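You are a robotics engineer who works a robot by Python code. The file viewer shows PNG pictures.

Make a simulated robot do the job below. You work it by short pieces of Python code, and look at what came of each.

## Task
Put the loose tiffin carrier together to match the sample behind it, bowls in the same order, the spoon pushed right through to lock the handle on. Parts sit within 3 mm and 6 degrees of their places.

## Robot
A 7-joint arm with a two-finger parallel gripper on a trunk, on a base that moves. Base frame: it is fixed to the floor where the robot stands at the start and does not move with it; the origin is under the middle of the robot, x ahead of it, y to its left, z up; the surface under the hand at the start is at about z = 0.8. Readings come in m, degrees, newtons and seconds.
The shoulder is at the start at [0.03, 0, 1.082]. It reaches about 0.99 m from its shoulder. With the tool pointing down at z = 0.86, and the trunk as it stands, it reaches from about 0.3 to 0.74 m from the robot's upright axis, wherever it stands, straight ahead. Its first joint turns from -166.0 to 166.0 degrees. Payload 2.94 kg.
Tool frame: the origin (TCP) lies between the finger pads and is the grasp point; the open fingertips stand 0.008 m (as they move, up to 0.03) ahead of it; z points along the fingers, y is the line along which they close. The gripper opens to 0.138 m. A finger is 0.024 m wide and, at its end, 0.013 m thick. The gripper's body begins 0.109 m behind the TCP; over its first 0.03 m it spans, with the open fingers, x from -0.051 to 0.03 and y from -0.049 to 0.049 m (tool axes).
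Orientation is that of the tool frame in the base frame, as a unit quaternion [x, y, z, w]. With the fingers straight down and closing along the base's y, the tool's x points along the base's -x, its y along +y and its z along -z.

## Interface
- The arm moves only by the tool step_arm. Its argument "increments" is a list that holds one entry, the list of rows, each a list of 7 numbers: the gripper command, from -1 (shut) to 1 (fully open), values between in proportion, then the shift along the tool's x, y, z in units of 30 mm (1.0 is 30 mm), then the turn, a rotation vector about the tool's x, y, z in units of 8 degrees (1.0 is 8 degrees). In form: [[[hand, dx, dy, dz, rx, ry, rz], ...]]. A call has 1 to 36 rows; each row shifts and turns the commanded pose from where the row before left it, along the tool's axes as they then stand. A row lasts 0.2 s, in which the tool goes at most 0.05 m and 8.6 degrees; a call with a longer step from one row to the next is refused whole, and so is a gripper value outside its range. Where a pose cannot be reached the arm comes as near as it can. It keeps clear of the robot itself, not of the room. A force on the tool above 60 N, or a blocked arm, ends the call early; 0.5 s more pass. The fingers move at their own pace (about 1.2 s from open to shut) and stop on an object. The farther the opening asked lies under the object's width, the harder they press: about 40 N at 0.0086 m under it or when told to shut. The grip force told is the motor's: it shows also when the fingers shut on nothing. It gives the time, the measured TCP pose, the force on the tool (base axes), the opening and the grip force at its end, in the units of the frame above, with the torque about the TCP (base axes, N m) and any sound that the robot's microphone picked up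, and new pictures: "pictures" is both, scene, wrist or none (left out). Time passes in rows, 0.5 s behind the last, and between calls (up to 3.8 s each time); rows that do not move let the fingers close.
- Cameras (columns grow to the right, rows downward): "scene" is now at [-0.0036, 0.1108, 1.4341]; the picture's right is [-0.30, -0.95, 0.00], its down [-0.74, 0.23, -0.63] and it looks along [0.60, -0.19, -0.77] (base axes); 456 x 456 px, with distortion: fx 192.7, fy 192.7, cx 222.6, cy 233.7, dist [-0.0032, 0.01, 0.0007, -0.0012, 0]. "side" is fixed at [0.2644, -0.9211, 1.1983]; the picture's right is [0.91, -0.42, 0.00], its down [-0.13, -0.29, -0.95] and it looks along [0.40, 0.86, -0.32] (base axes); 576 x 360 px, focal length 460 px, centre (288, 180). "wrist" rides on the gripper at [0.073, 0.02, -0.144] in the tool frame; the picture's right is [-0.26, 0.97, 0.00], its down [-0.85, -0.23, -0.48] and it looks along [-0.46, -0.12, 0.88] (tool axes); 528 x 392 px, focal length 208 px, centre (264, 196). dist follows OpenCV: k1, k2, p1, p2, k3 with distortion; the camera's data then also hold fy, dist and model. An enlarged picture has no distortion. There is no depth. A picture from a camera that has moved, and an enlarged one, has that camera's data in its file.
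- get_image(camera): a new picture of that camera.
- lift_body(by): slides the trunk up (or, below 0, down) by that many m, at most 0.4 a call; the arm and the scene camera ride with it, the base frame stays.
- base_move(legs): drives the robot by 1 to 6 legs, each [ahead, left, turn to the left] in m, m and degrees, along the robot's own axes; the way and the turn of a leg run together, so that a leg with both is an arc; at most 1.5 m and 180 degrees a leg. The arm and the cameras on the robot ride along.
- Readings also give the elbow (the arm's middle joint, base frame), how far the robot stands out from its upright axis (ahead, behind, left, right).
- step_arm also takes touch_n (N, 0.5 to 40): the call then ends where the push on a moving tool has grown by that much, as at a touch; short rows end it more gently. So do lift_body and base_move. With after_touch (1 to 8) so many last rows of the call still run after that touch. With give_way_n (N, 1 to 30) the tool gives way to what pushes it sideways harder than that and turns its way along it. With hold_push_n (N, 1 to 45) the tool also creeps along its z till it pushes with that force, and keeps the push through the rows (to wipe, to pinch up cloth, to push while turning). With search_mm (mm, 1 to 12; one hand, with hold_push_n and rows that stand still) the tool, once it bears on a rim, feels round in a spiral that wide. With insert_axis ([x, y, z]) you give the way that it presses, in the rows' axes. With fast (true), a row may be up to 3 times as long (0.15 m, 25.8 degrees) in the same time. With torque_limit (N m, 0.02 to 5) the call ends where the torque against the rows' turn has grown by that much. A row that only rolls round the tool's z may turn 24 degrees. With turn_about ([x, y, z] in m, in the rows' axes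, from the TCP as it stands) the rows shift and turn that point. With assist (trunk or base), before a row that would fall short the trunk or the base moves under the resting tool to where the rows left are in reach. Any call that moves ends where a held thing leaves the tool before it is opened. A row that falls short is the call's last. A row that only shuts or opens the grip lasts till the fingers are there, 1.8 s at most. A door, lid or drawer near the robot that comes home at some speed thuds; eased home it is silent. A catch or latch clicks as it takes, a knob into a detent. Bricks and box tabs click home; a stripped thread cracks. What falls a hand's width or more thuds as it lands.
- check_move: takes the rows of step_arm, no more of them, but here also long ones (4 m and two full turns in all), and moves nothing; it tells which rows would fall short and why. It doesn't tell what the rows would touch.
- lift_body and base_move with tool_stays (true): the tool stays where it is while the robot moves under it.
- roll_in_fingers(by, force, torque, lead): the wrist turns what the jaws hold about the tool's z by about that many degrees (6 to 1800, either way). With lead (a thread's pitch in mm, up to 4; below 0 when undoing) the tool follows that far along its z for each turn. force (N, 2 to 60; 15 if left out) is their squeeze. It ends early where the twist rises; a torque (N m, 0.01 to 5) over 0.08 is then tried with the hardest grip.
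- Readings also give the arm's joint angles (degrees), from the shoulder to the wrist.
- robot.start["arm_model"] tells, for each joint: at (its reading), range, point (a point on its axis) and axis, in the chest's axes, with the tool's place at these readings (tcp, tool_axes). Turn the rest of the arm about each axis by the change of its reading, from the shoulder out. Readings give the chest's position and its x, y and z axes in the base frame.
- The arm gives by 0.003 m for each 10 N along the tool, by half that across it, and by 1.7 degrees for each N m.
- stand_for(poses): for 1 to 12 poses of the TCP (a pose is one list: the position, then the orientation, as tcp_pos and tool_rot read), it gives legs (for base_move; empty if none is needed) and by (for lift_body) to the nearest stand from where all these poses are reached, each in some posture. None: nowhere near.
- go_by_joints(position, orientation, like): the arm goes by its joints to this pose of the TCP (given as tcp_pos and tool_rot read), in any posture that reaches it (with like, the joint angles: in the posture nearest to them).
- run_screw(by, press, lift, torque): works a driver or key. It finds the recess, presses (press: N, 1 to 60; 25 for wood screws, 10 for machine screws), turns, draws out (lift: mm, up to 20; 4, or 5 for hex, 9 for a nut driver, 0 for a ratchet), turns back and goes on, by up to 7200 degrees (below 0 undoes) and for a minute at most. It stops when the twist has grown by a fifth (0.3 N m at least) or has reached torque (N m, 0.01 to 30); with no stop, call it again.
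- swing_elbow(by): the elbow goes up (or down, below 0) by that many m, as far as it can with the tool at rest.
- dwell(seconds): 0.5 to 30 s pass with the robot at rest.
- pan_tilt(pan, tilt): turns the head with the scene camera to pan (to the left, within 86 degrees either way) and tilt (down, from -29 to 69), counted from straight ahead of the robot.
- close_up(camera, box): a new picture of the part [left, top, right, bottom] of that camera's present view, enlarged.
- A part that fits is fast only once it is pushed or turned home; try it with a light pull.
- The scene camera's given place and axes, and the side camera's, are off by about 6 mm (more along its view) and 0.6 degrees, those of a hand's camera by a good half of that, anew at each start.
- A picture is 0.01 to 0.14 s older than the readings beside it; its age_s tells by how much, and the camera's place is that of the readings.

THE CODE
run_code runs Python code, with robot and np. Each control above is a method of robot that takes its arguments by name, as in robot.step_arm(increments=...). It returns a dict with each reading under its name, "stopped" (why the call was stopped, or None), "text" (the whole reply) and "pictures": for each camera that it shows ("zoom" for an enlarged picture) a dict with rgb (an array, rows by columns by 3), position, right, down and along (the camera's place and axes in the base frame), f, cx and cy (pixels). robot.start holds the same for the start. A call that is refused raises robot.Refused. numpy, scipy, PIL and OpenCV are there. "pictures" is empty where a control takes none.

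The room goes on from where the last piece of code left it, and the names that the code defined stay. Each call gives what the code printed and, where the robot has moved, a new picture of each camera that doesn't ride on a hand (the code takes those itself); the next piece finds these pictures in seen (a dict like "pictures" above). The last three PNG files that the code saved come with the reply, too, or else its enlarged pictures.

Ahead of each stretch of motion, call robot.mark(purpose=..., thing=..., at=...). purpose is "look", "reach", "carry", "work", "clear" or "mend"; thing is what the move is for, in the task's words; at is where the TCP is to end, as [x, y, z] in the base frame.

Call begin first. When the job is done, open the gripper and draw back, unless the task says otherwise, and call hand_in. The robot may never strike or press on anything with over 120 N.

Request:
begin()

```text
The code runs in /workdir/runs/start0.
t: 0.0
tcp_pos: [0.3652, -0.2324, 1.1184]
tool_rot: [0.0, 1.0, -0.001, 0.0]
contact_force: [0.5, 0.1, 0.6]
moment: [0.02, 0.0, 0.02]
gripper_width: 0.1379
gripper_force: 0.1
joint angles: [25.7, 4.1, -9.6, 99.7, 0.7, 76.3, -35.4]
elbow: [0.0804, -0.0293, 1.4384]
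trunk travel left (down, up): [-0.303, 0.151]
robot x, y, heading: [0.0017, -0.0008, 0.1]
stands out: [0.416, 0.283, 0.283, 0.325]
chest position: [-0.0008, -0.0004, 1.0814]
chest axes: [[1.0, 0.0, 0.0], [0.0, 1.0, 0.0], [0.0, 0.0, 1.0]]
head pan, tilt: [-17.6, 50.7]
at 0 s; pictures: scene, side
```

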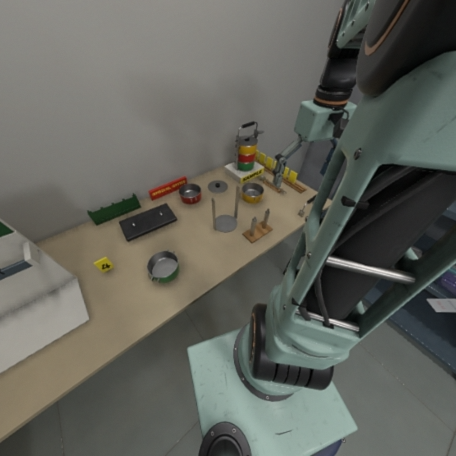

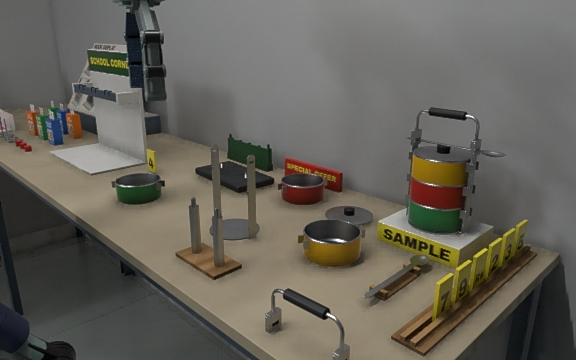

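```python
from PIL import Image
import json
print(robot.start.keys())
print(robot.start['text'])
print(robot.start['arm_model'])
def save(p,name):
    Image.fromarray(p['rgb']).save(name)
def cu(cam,box,name):
    r=robot.close_up(camera=cam,box=box)
    p=r['pictures']['zoom']; save(p,name); return p
pA=cu('side',[370,90,530,270],'a.png')
print({k:(v if k!='rgb' else v.shape) for k,v in pA.items()})
pB=cu('side',[160,130,320,290],'b.png')
pC=cu('scene',[170,110,320,260],'c.png')
print({k:(v if k!='rgb' else v.shape) for k,v in pC.items()})
```

```text
dict_keys(['stopped', 'text', 't', 'tcp_pos', 'tool_rot', 'contact_force', 'moment', 'gripper_width', 'gripper_force', 'joint angles', 'elbow', 'trunk travel left (down, up)', 'robot x, y, heading', 'stands out', 'chest position', 'chest axes', 'head pan, tilt', 'pictures', 'arm_model'])
t: 0.0
tcp_pos: [0.3652, -0.2324, 1.1184]
tool_rot: [0.0, 1.0, -0.001, 0.0]
contact_force: [0.5, 0.1, 0.6]
moment: [0.02, 0.0, 0.02]
gripper_width: 0.1379
gripper_force: 0.1
joint angles: [25.7, 4.1, -9.6, 99.7, 0.7, 76.3, -35.4]
elbow: [0.0804, -0.0293, 1.4384]
trunk travel left (down, up): [-0.303, 0.151]
robot x, y, heading: [0.0017, -0.0008, 0.1]
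stands out: [0.416, 0.283, 0.283, 0.325]
chest position: [-0.0008, -0.0004, 1.0814]
chest axes: [[1.0, 0.0, 0.0], [0.0, 1.0, 0.0], [0.0, 0.0, 1.0]]
head pan, tilt: [-17.6, 50.7]
{'at': [25.67, 4.07, -9.59, 99.66, 0.7, 76.33, -35.39], 'range': [[-164.0, 164.0], [-84.0, 118.0], [-147.0, 147.0], [2.0, 147.0], [-164.0, 164.0], [-115.0, 115.0], [-172.0, 172.0]], 'point': [[0.03, 0.0, -0.14], [0.03, 0.0, 0.0], [0.0369, -0.0033, 0.1077], [0.0809, -0.0308, 0.3567], [0.1764, -0.0982, 0.3635], [0.3649, -0.2321, 0.3072], [0.3649, -0.2321, 0.2372]], 'axis': [[0.0, 0.0, -1.0], [0.4331, 0.9013, 0.0], [0.0639, -0.0307, 0.9975], [0.5769, 0.8168, -0.0118], [0.7921, -0.5628, -0.2364], [0.5793, 0.8151, 0.0001], [0.0, 0.0001, -1.0]], 'slides': [False, False, False, False, False, False, False], 'tcp': [0.3649, -0.2321, 0.0352], 'tool_axes': [[-1.0, 0.0001, 0.0], [0.0001, 1.0, 0.0001], [0.0, 0.0001, -1.0]]}
{'position': array([ 0.2644, -0.9211,  1.1983]), 'right': array([ 0.9061, -0.4231,  0.    ]), 'down': array([-0.1346, -0.2883, -0.948 ]), 'along': array([ 0.4011,  0.859 , -0.3182]), 'f': 919.6, 'cx': 0.0, 'cy': 180.0, 'age_s': 0.048, 'rgb': (360, 576, 3)}
{'position': array([-0.0036,  0.1108,  1.4341]), 'right': array([-0.3019, -0.9533,  0.    ]), 'down': array([-0.7375,  0.2336, -0.6337]), 'along': array([ 0.6041, -0.1913, -0.7736]), 'f': 584.9, 'cx': 159.5, 'cy': 375.9, 'age_s': 0.041, 'rgb': (456, 456, 3)}
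at 0 s; pictures: a.png, b.png, c.png
```

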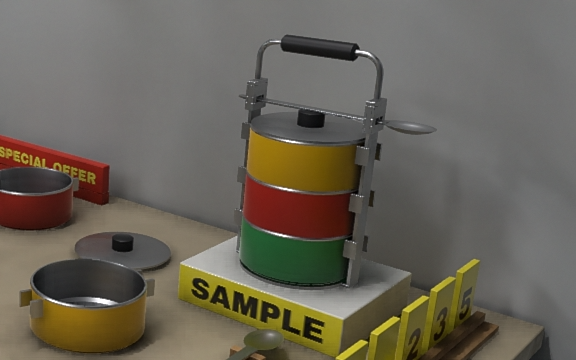

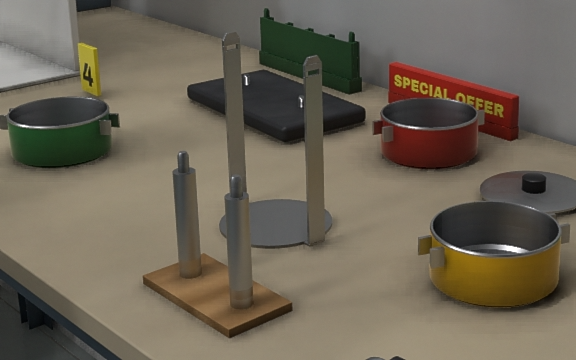

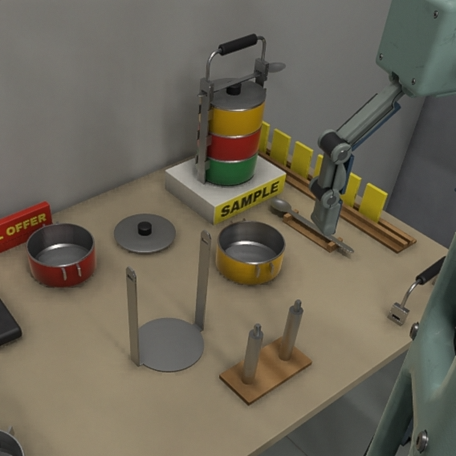

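```python
p1=cu('side',[400,100,510,175],'a.png')
p2=cu('side',[250,270,394,360],'b.png')
p3=cu('side',[350,240,460,310],'c.png')
for n in 'abc':
    im=Image.open(n+'.png'); im.resize((im.width*2,im.height*2),Image.LANCZOS).save(n+'.png')
```

```text
at 0 s; pictures: a.png, b.png, c.png
```

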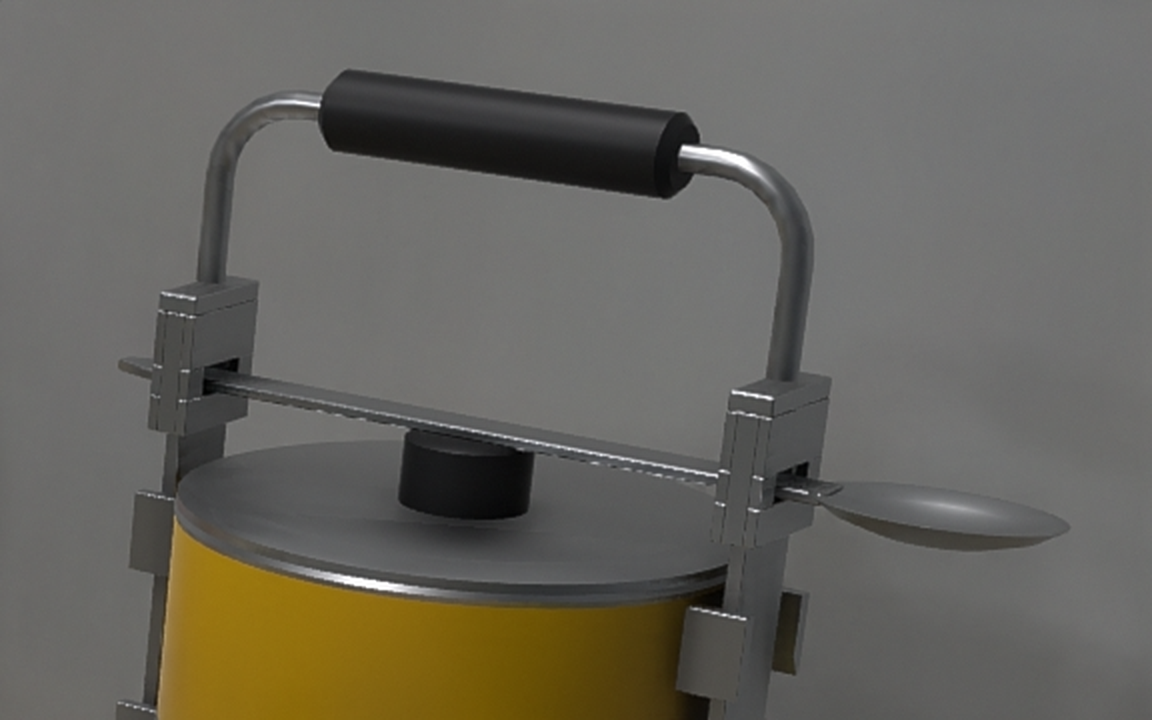

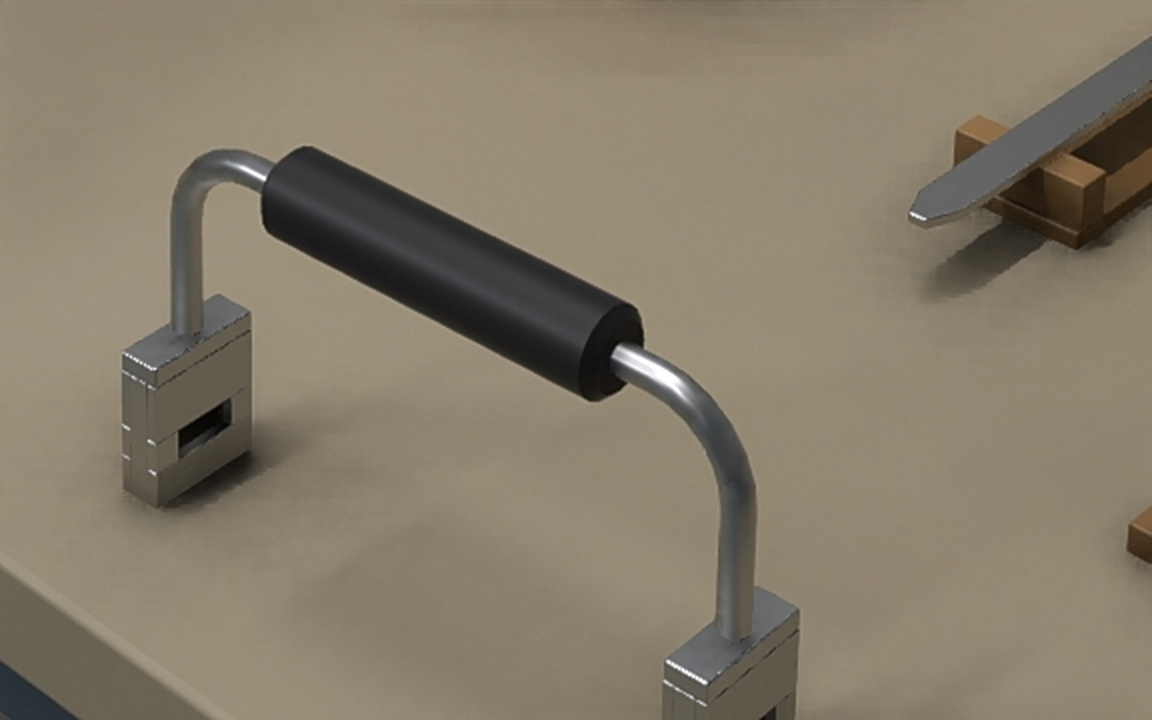

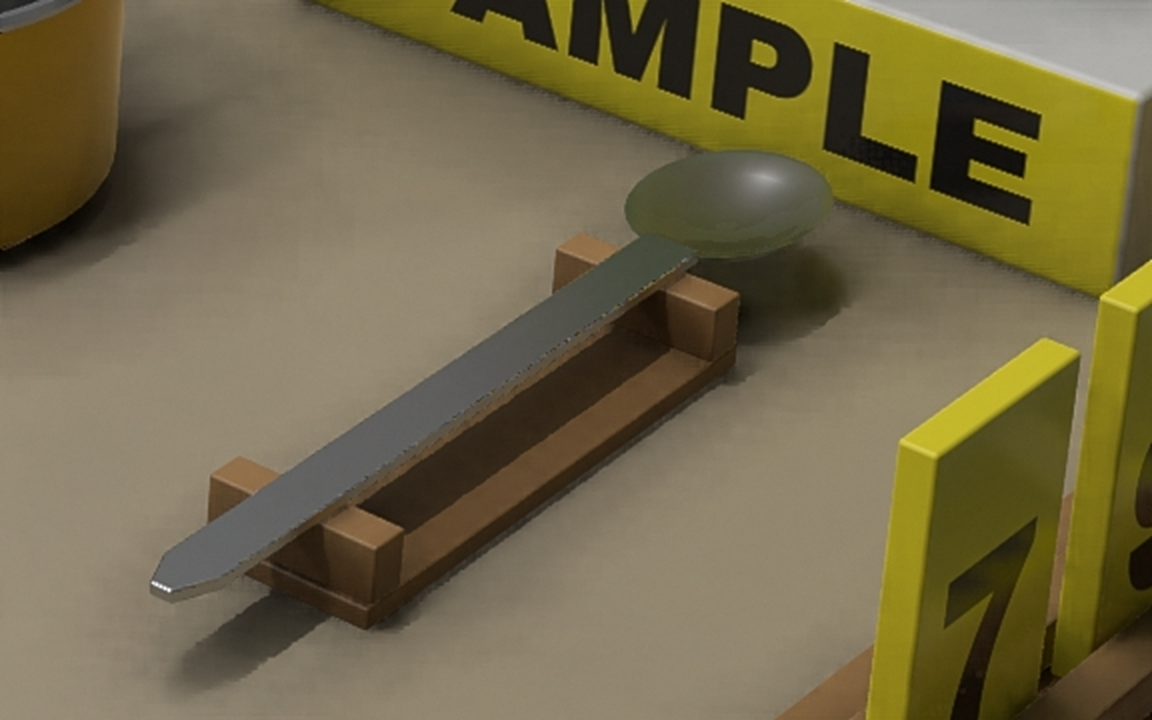

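```python
def cu(cam,box,name,s=2):
    r=robot.close_up(camera=cam,box=box)
    p=r['pictures']['zoom']; save(p,name,s); return p
def save(p,name,s=2):
    im=Image.fromarray(p['rgb']); im.resize((im.width*s,im.height*s),Image.LANCZOS).save(name)
def gi(cam,name,s=2):
    r=robot.get_image(camera=cam); p=r['pictures'][cam]; save(p,name,s); return p
p4=cu('side',[160,140,320,245],'a.png')
p5=cu('side',[190,140,286,200],'b.png')
w0=gi('wrist','c.png')
print({k:(v if k!='rgb' else v.shape) for k,v in w0.items()})
```

```text
{'position': array([ 0.2929, -0.2129,  1.2609]), 'right': array([ 2.620e-01,  9.651e-01, -4.000e-04]), 'down': array([ 0.8487, -0.2301,  0.4761]), 'along': array([ 0.4594, -0.125 , -0.8794]), 'f': 207.6, 'cx': 264.0, 'cy': 196.0, 'age_s': 0.032, 'rgb': (392, 528, 3)}
at 0 s; pictures: a.png, b.png, c.png
```

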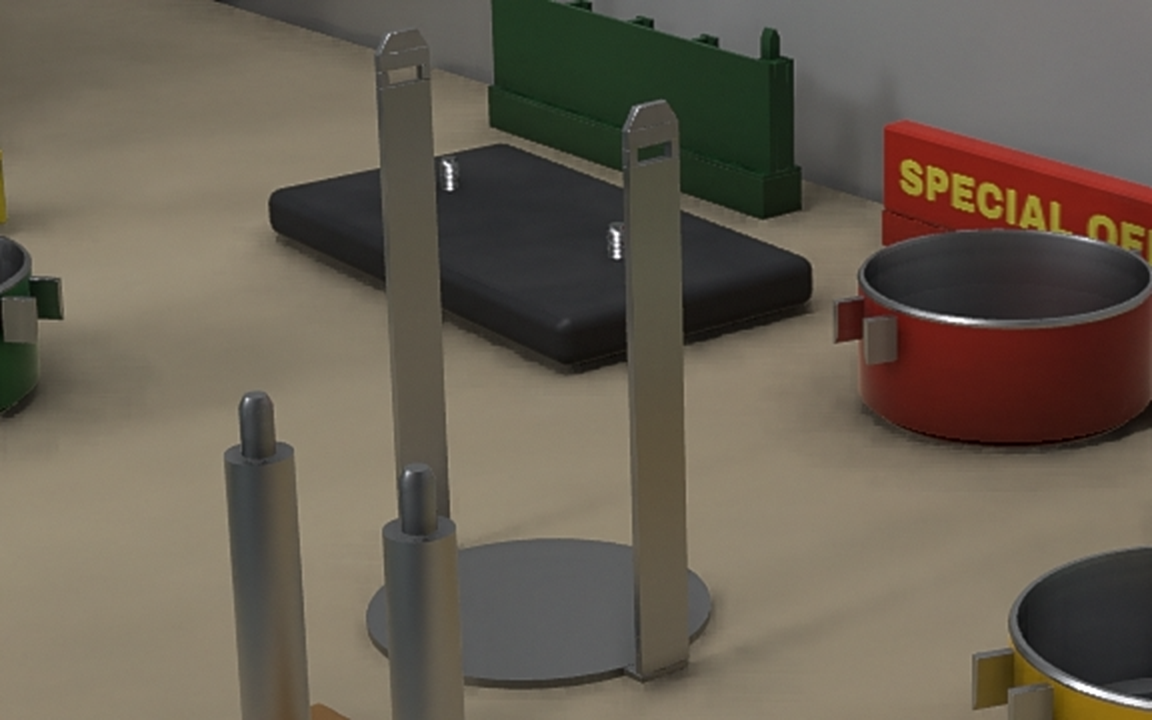

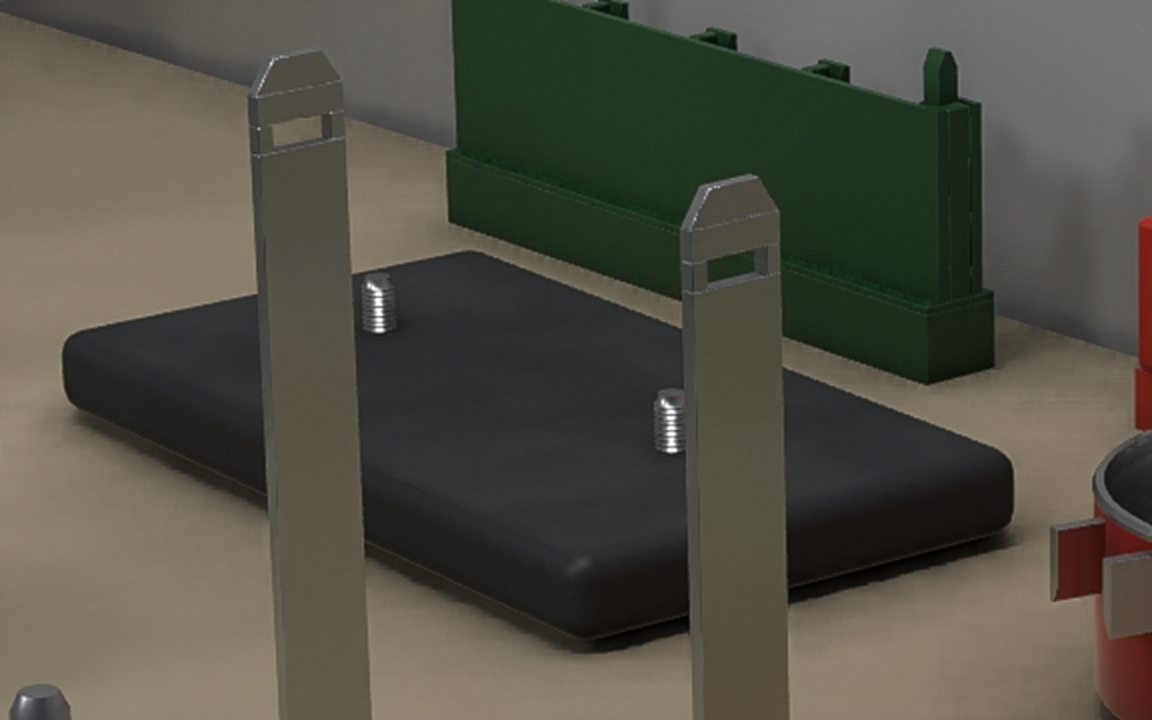

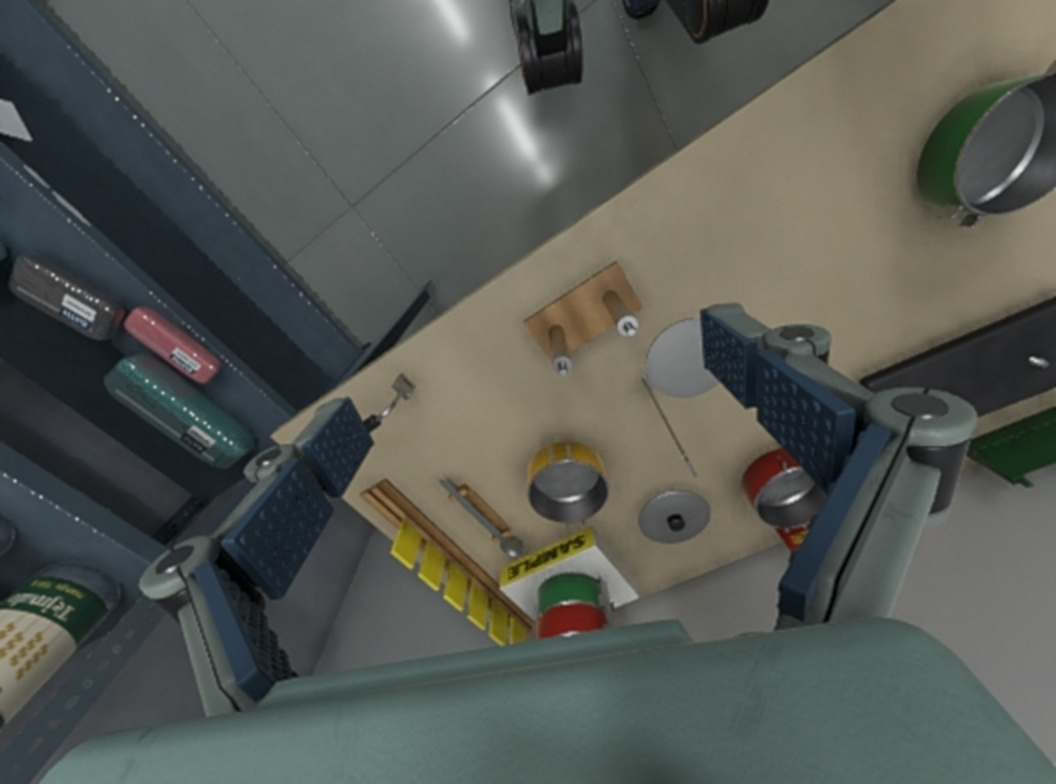

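```python
s1=cu('scene',[195,175,271,251],'a.png')
s2=cu('scene',[125,230,201,306],'b.png')
s3=cu('scene',[165,155,241,231],'c.png')
for p in (s1,s2,s3): print(p['f'],p['cx'],p['cy'])
```

```text
1154.1 165.3 352.3
1156.6 585.2 22.1
1154.1 345.1 472.1
at 0 s; pictures: a.png, b.png, c.png
```

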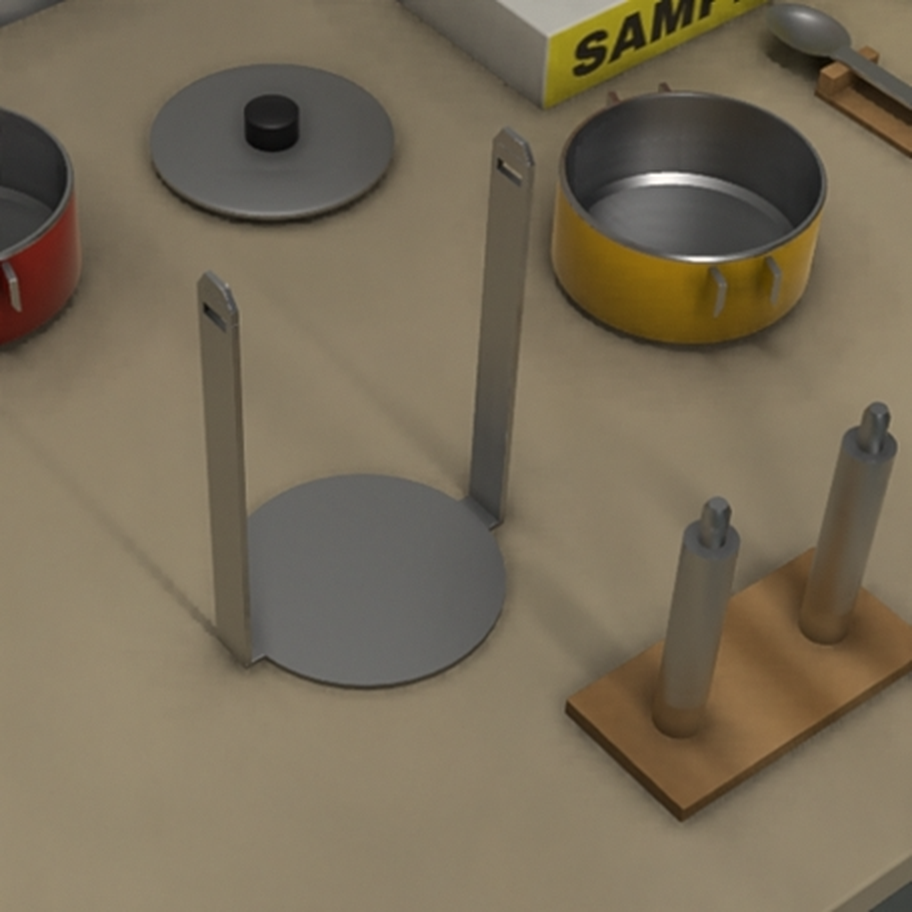

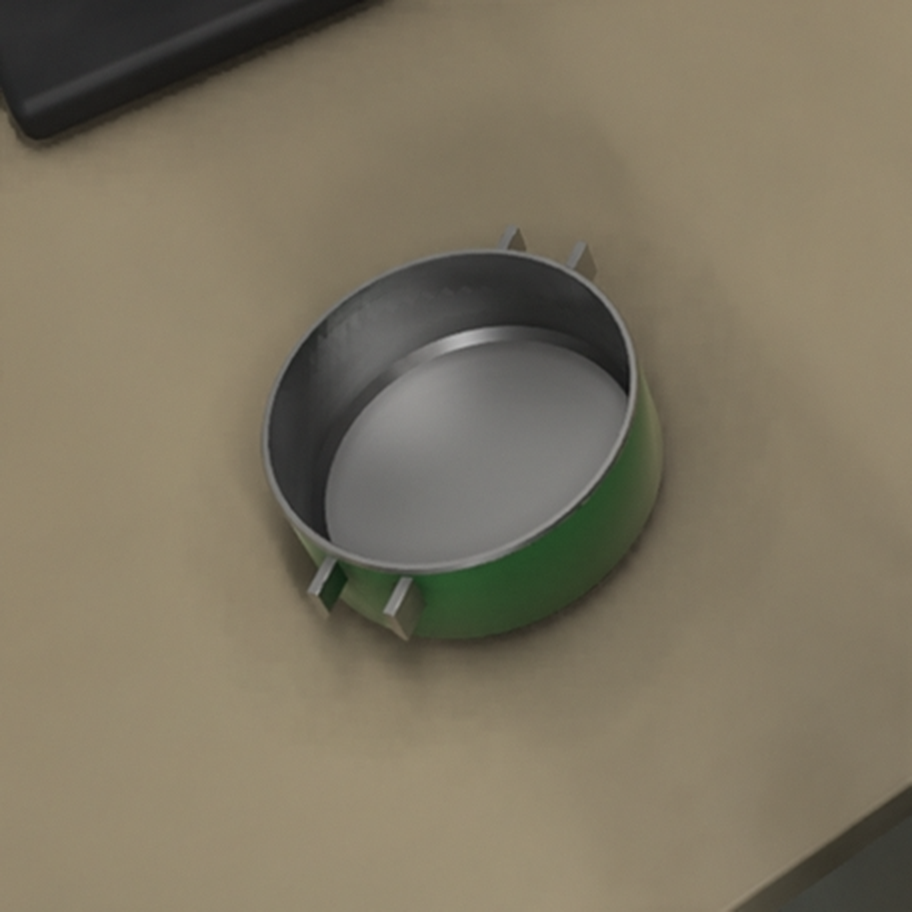

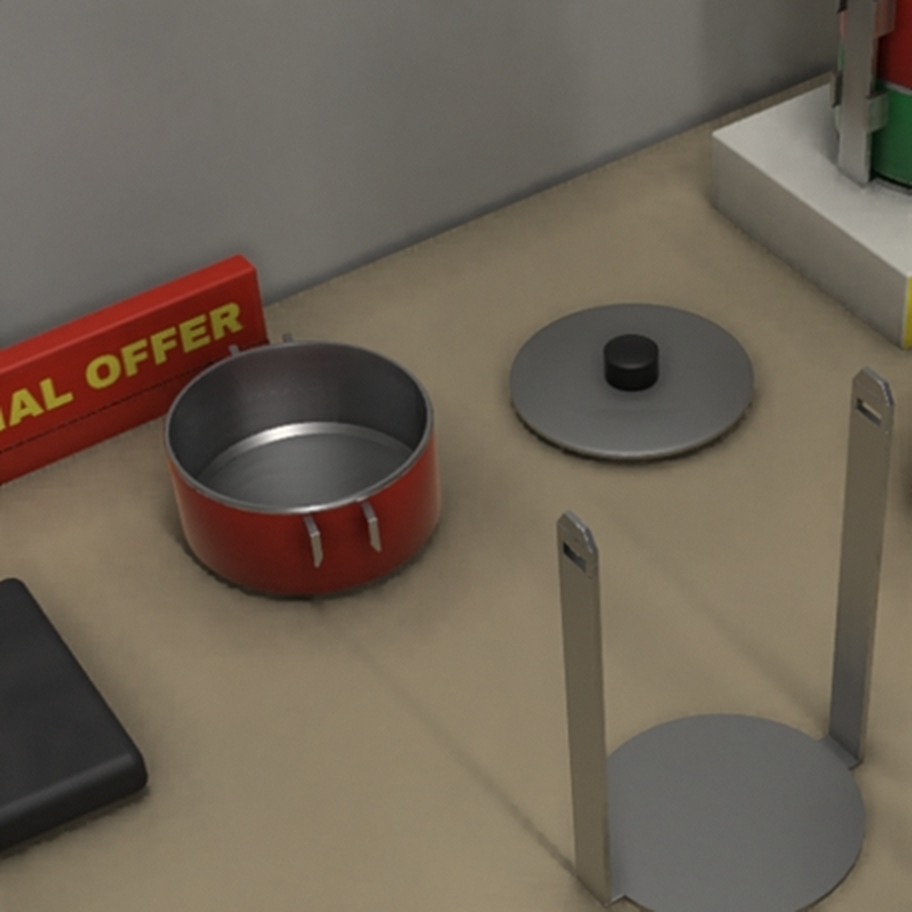

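```python
s4=cu('scene',[210,112,286,188],'a.png')
s5=cu('scene',[235,145,311,221],'b.png')
s6=cu('scene',[265,160,341,236],'c.png')
```

```text
at 0 s; pictures: a.png, b.png, c.png
```

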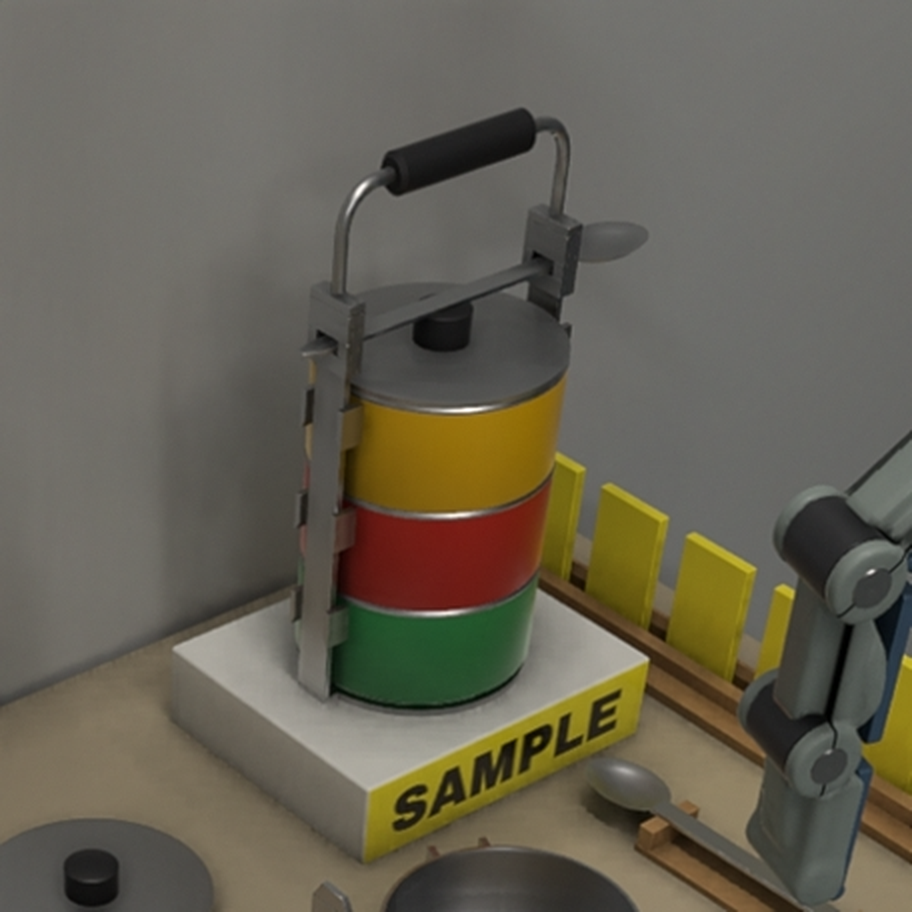

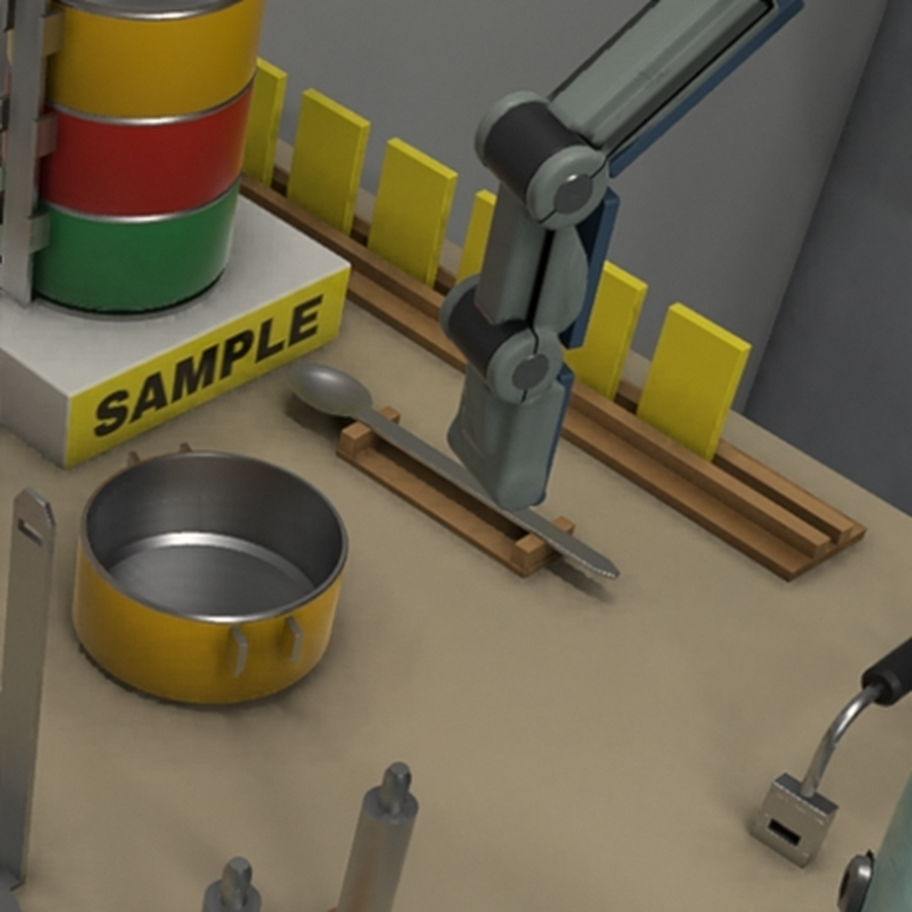

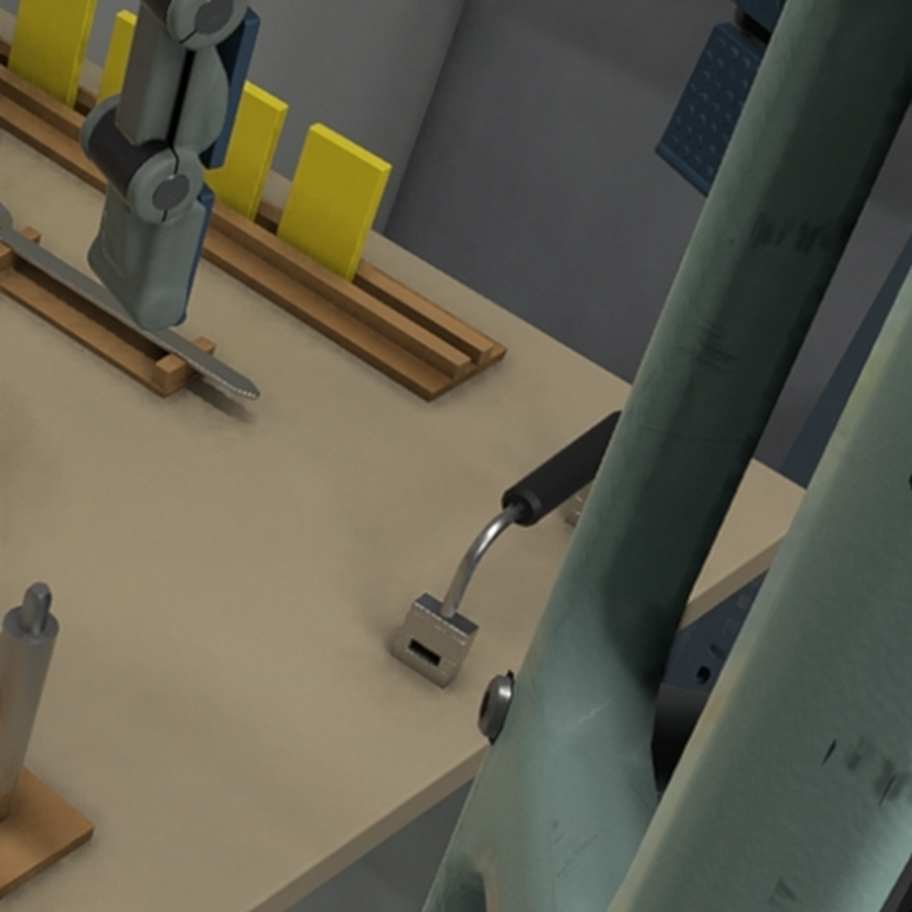

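```python
w1=cu('wrist',[250,120,390,224],'a.png')
w2=cu('wrist',[250,190,420,316],'b.png')
w3=cu('wrist',[160,175,320,294],'c.png')
```

```text
at 0 s; pictures: a.png, b.png, c.png
```

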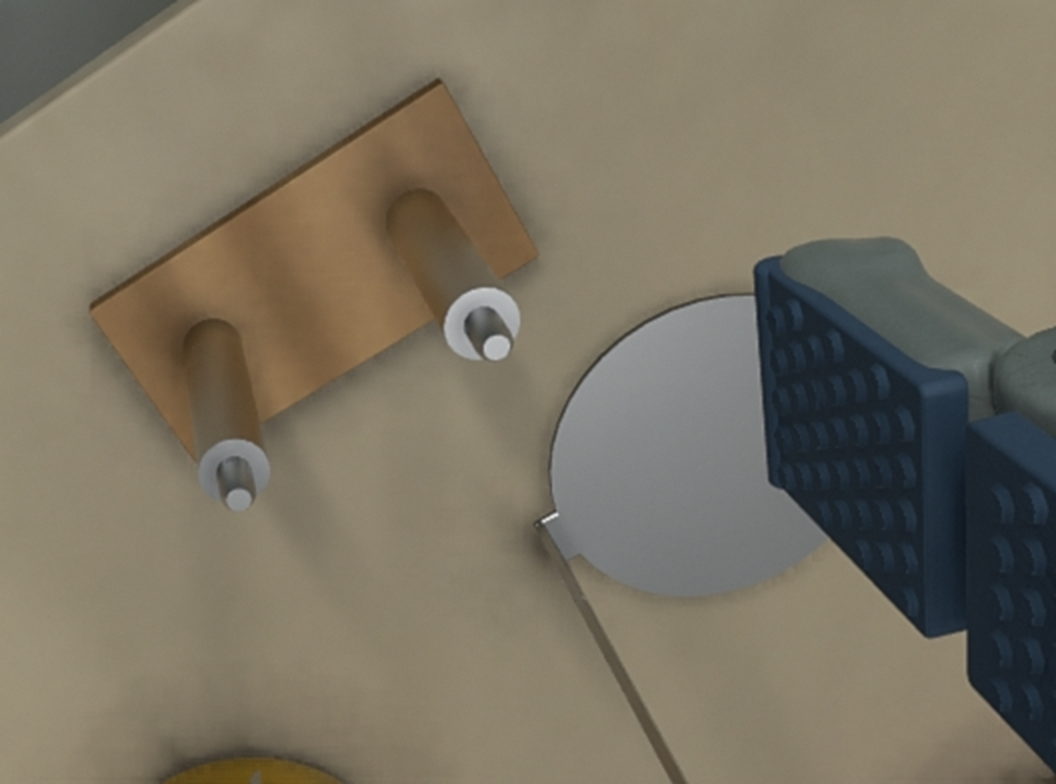

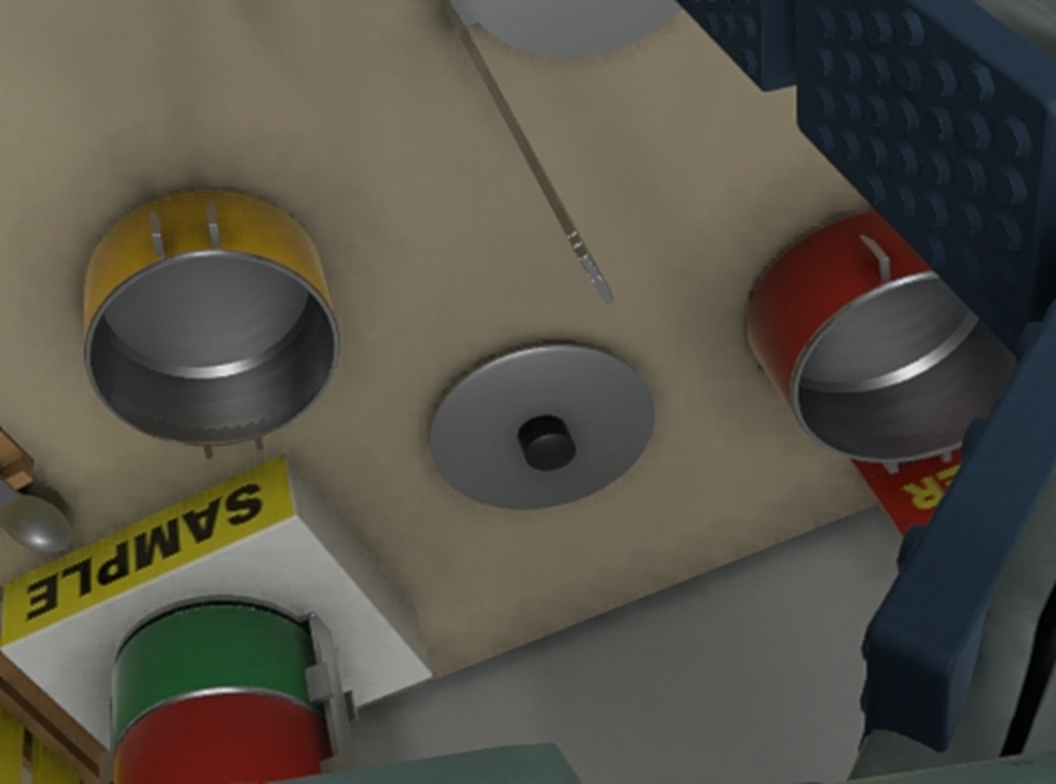

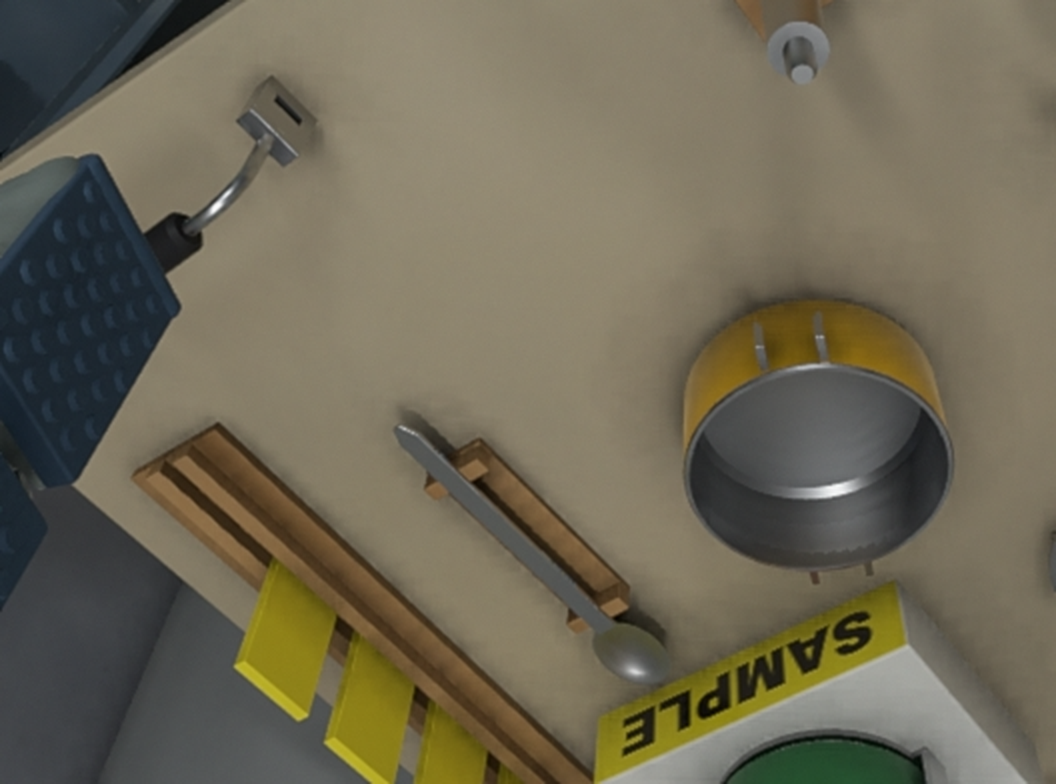

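```python
p6=cu('side',[160,190,304,280],'a.png')
p7=cu('side',[270,165,430,270],'b.png')
p8=cu('side',[95,155,191,215],'c.png')
```

```text
at 0 s; pictures: a.png, b.png, c.png
```

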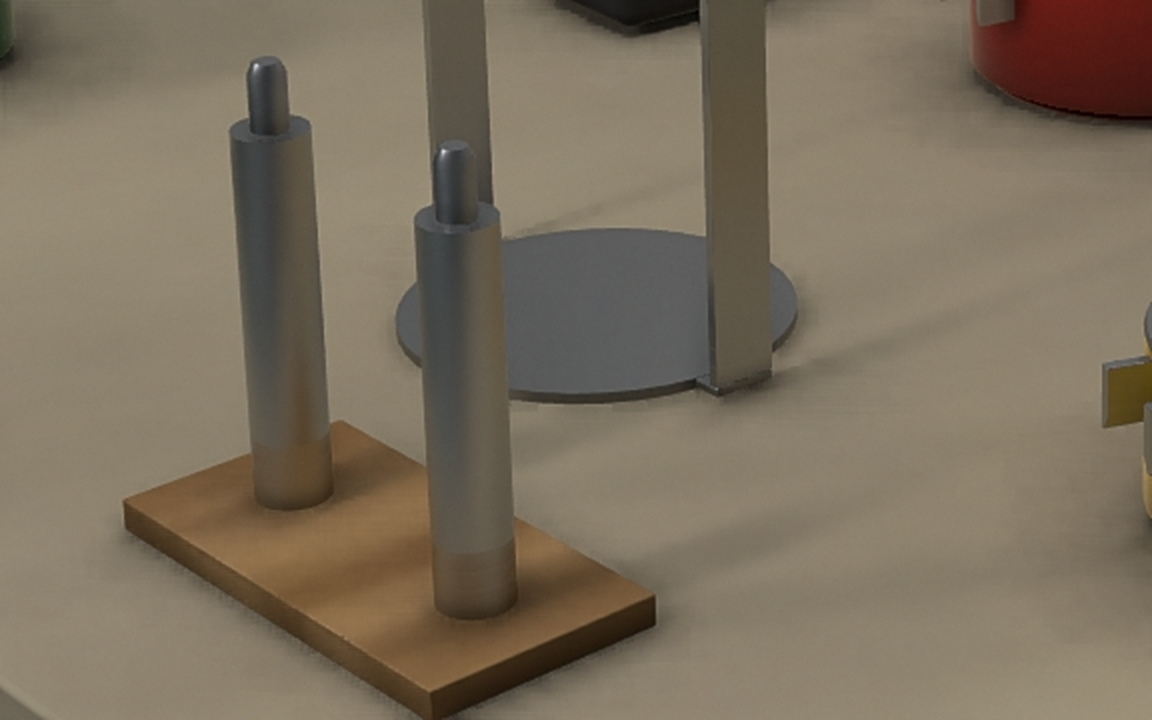

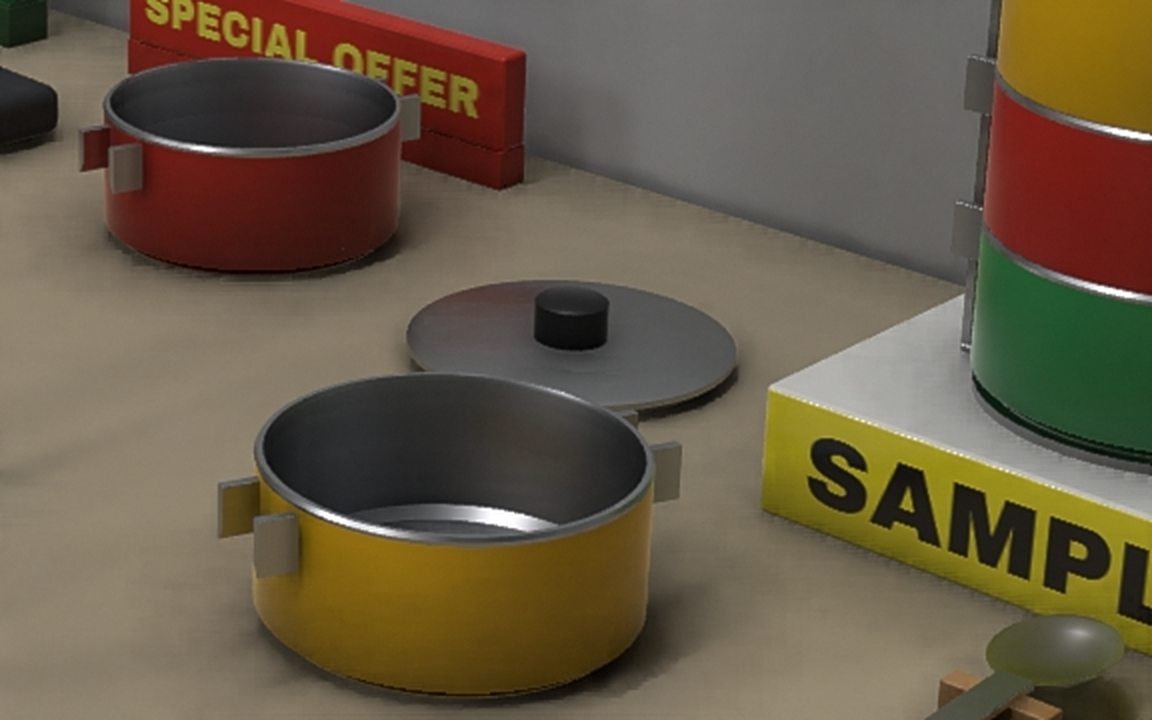

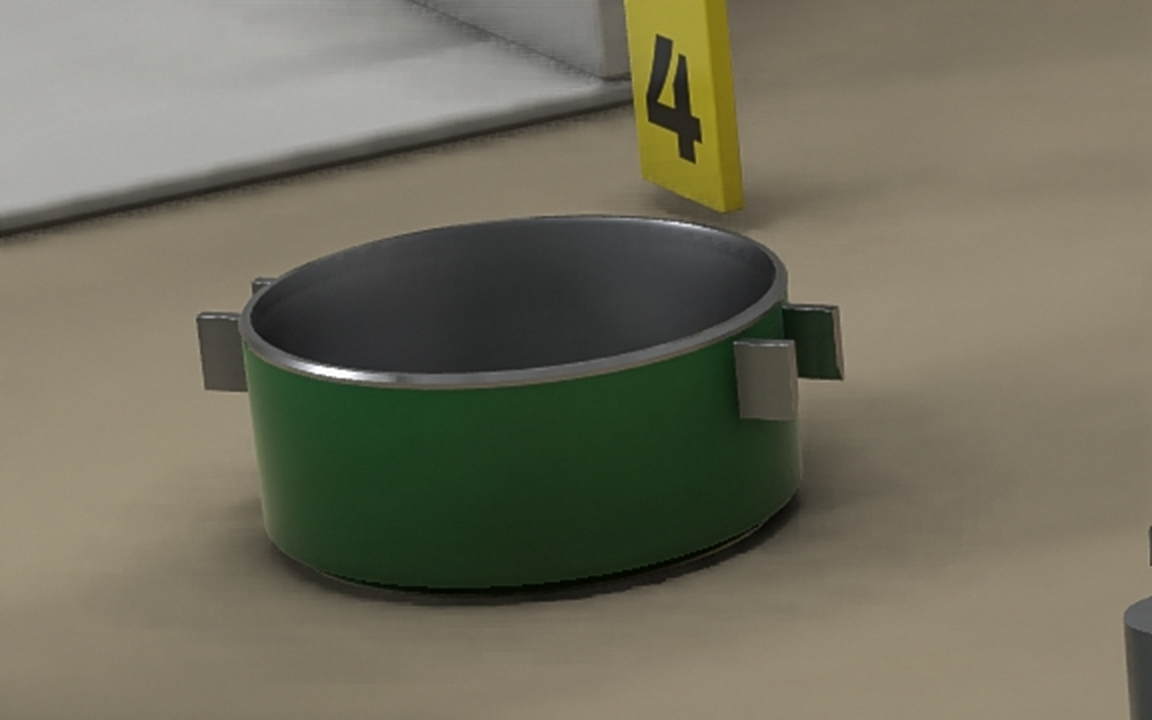

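```python
p9=cu('side',[70,0,240,106],'a.png')
s7=cu('scene',[255,70,385,200],'b.png')
w4=cu('wrist',[408,25,528,125],'c.png')
```

```text
at 0 s; pictures: a.png, b.png, c.png
```

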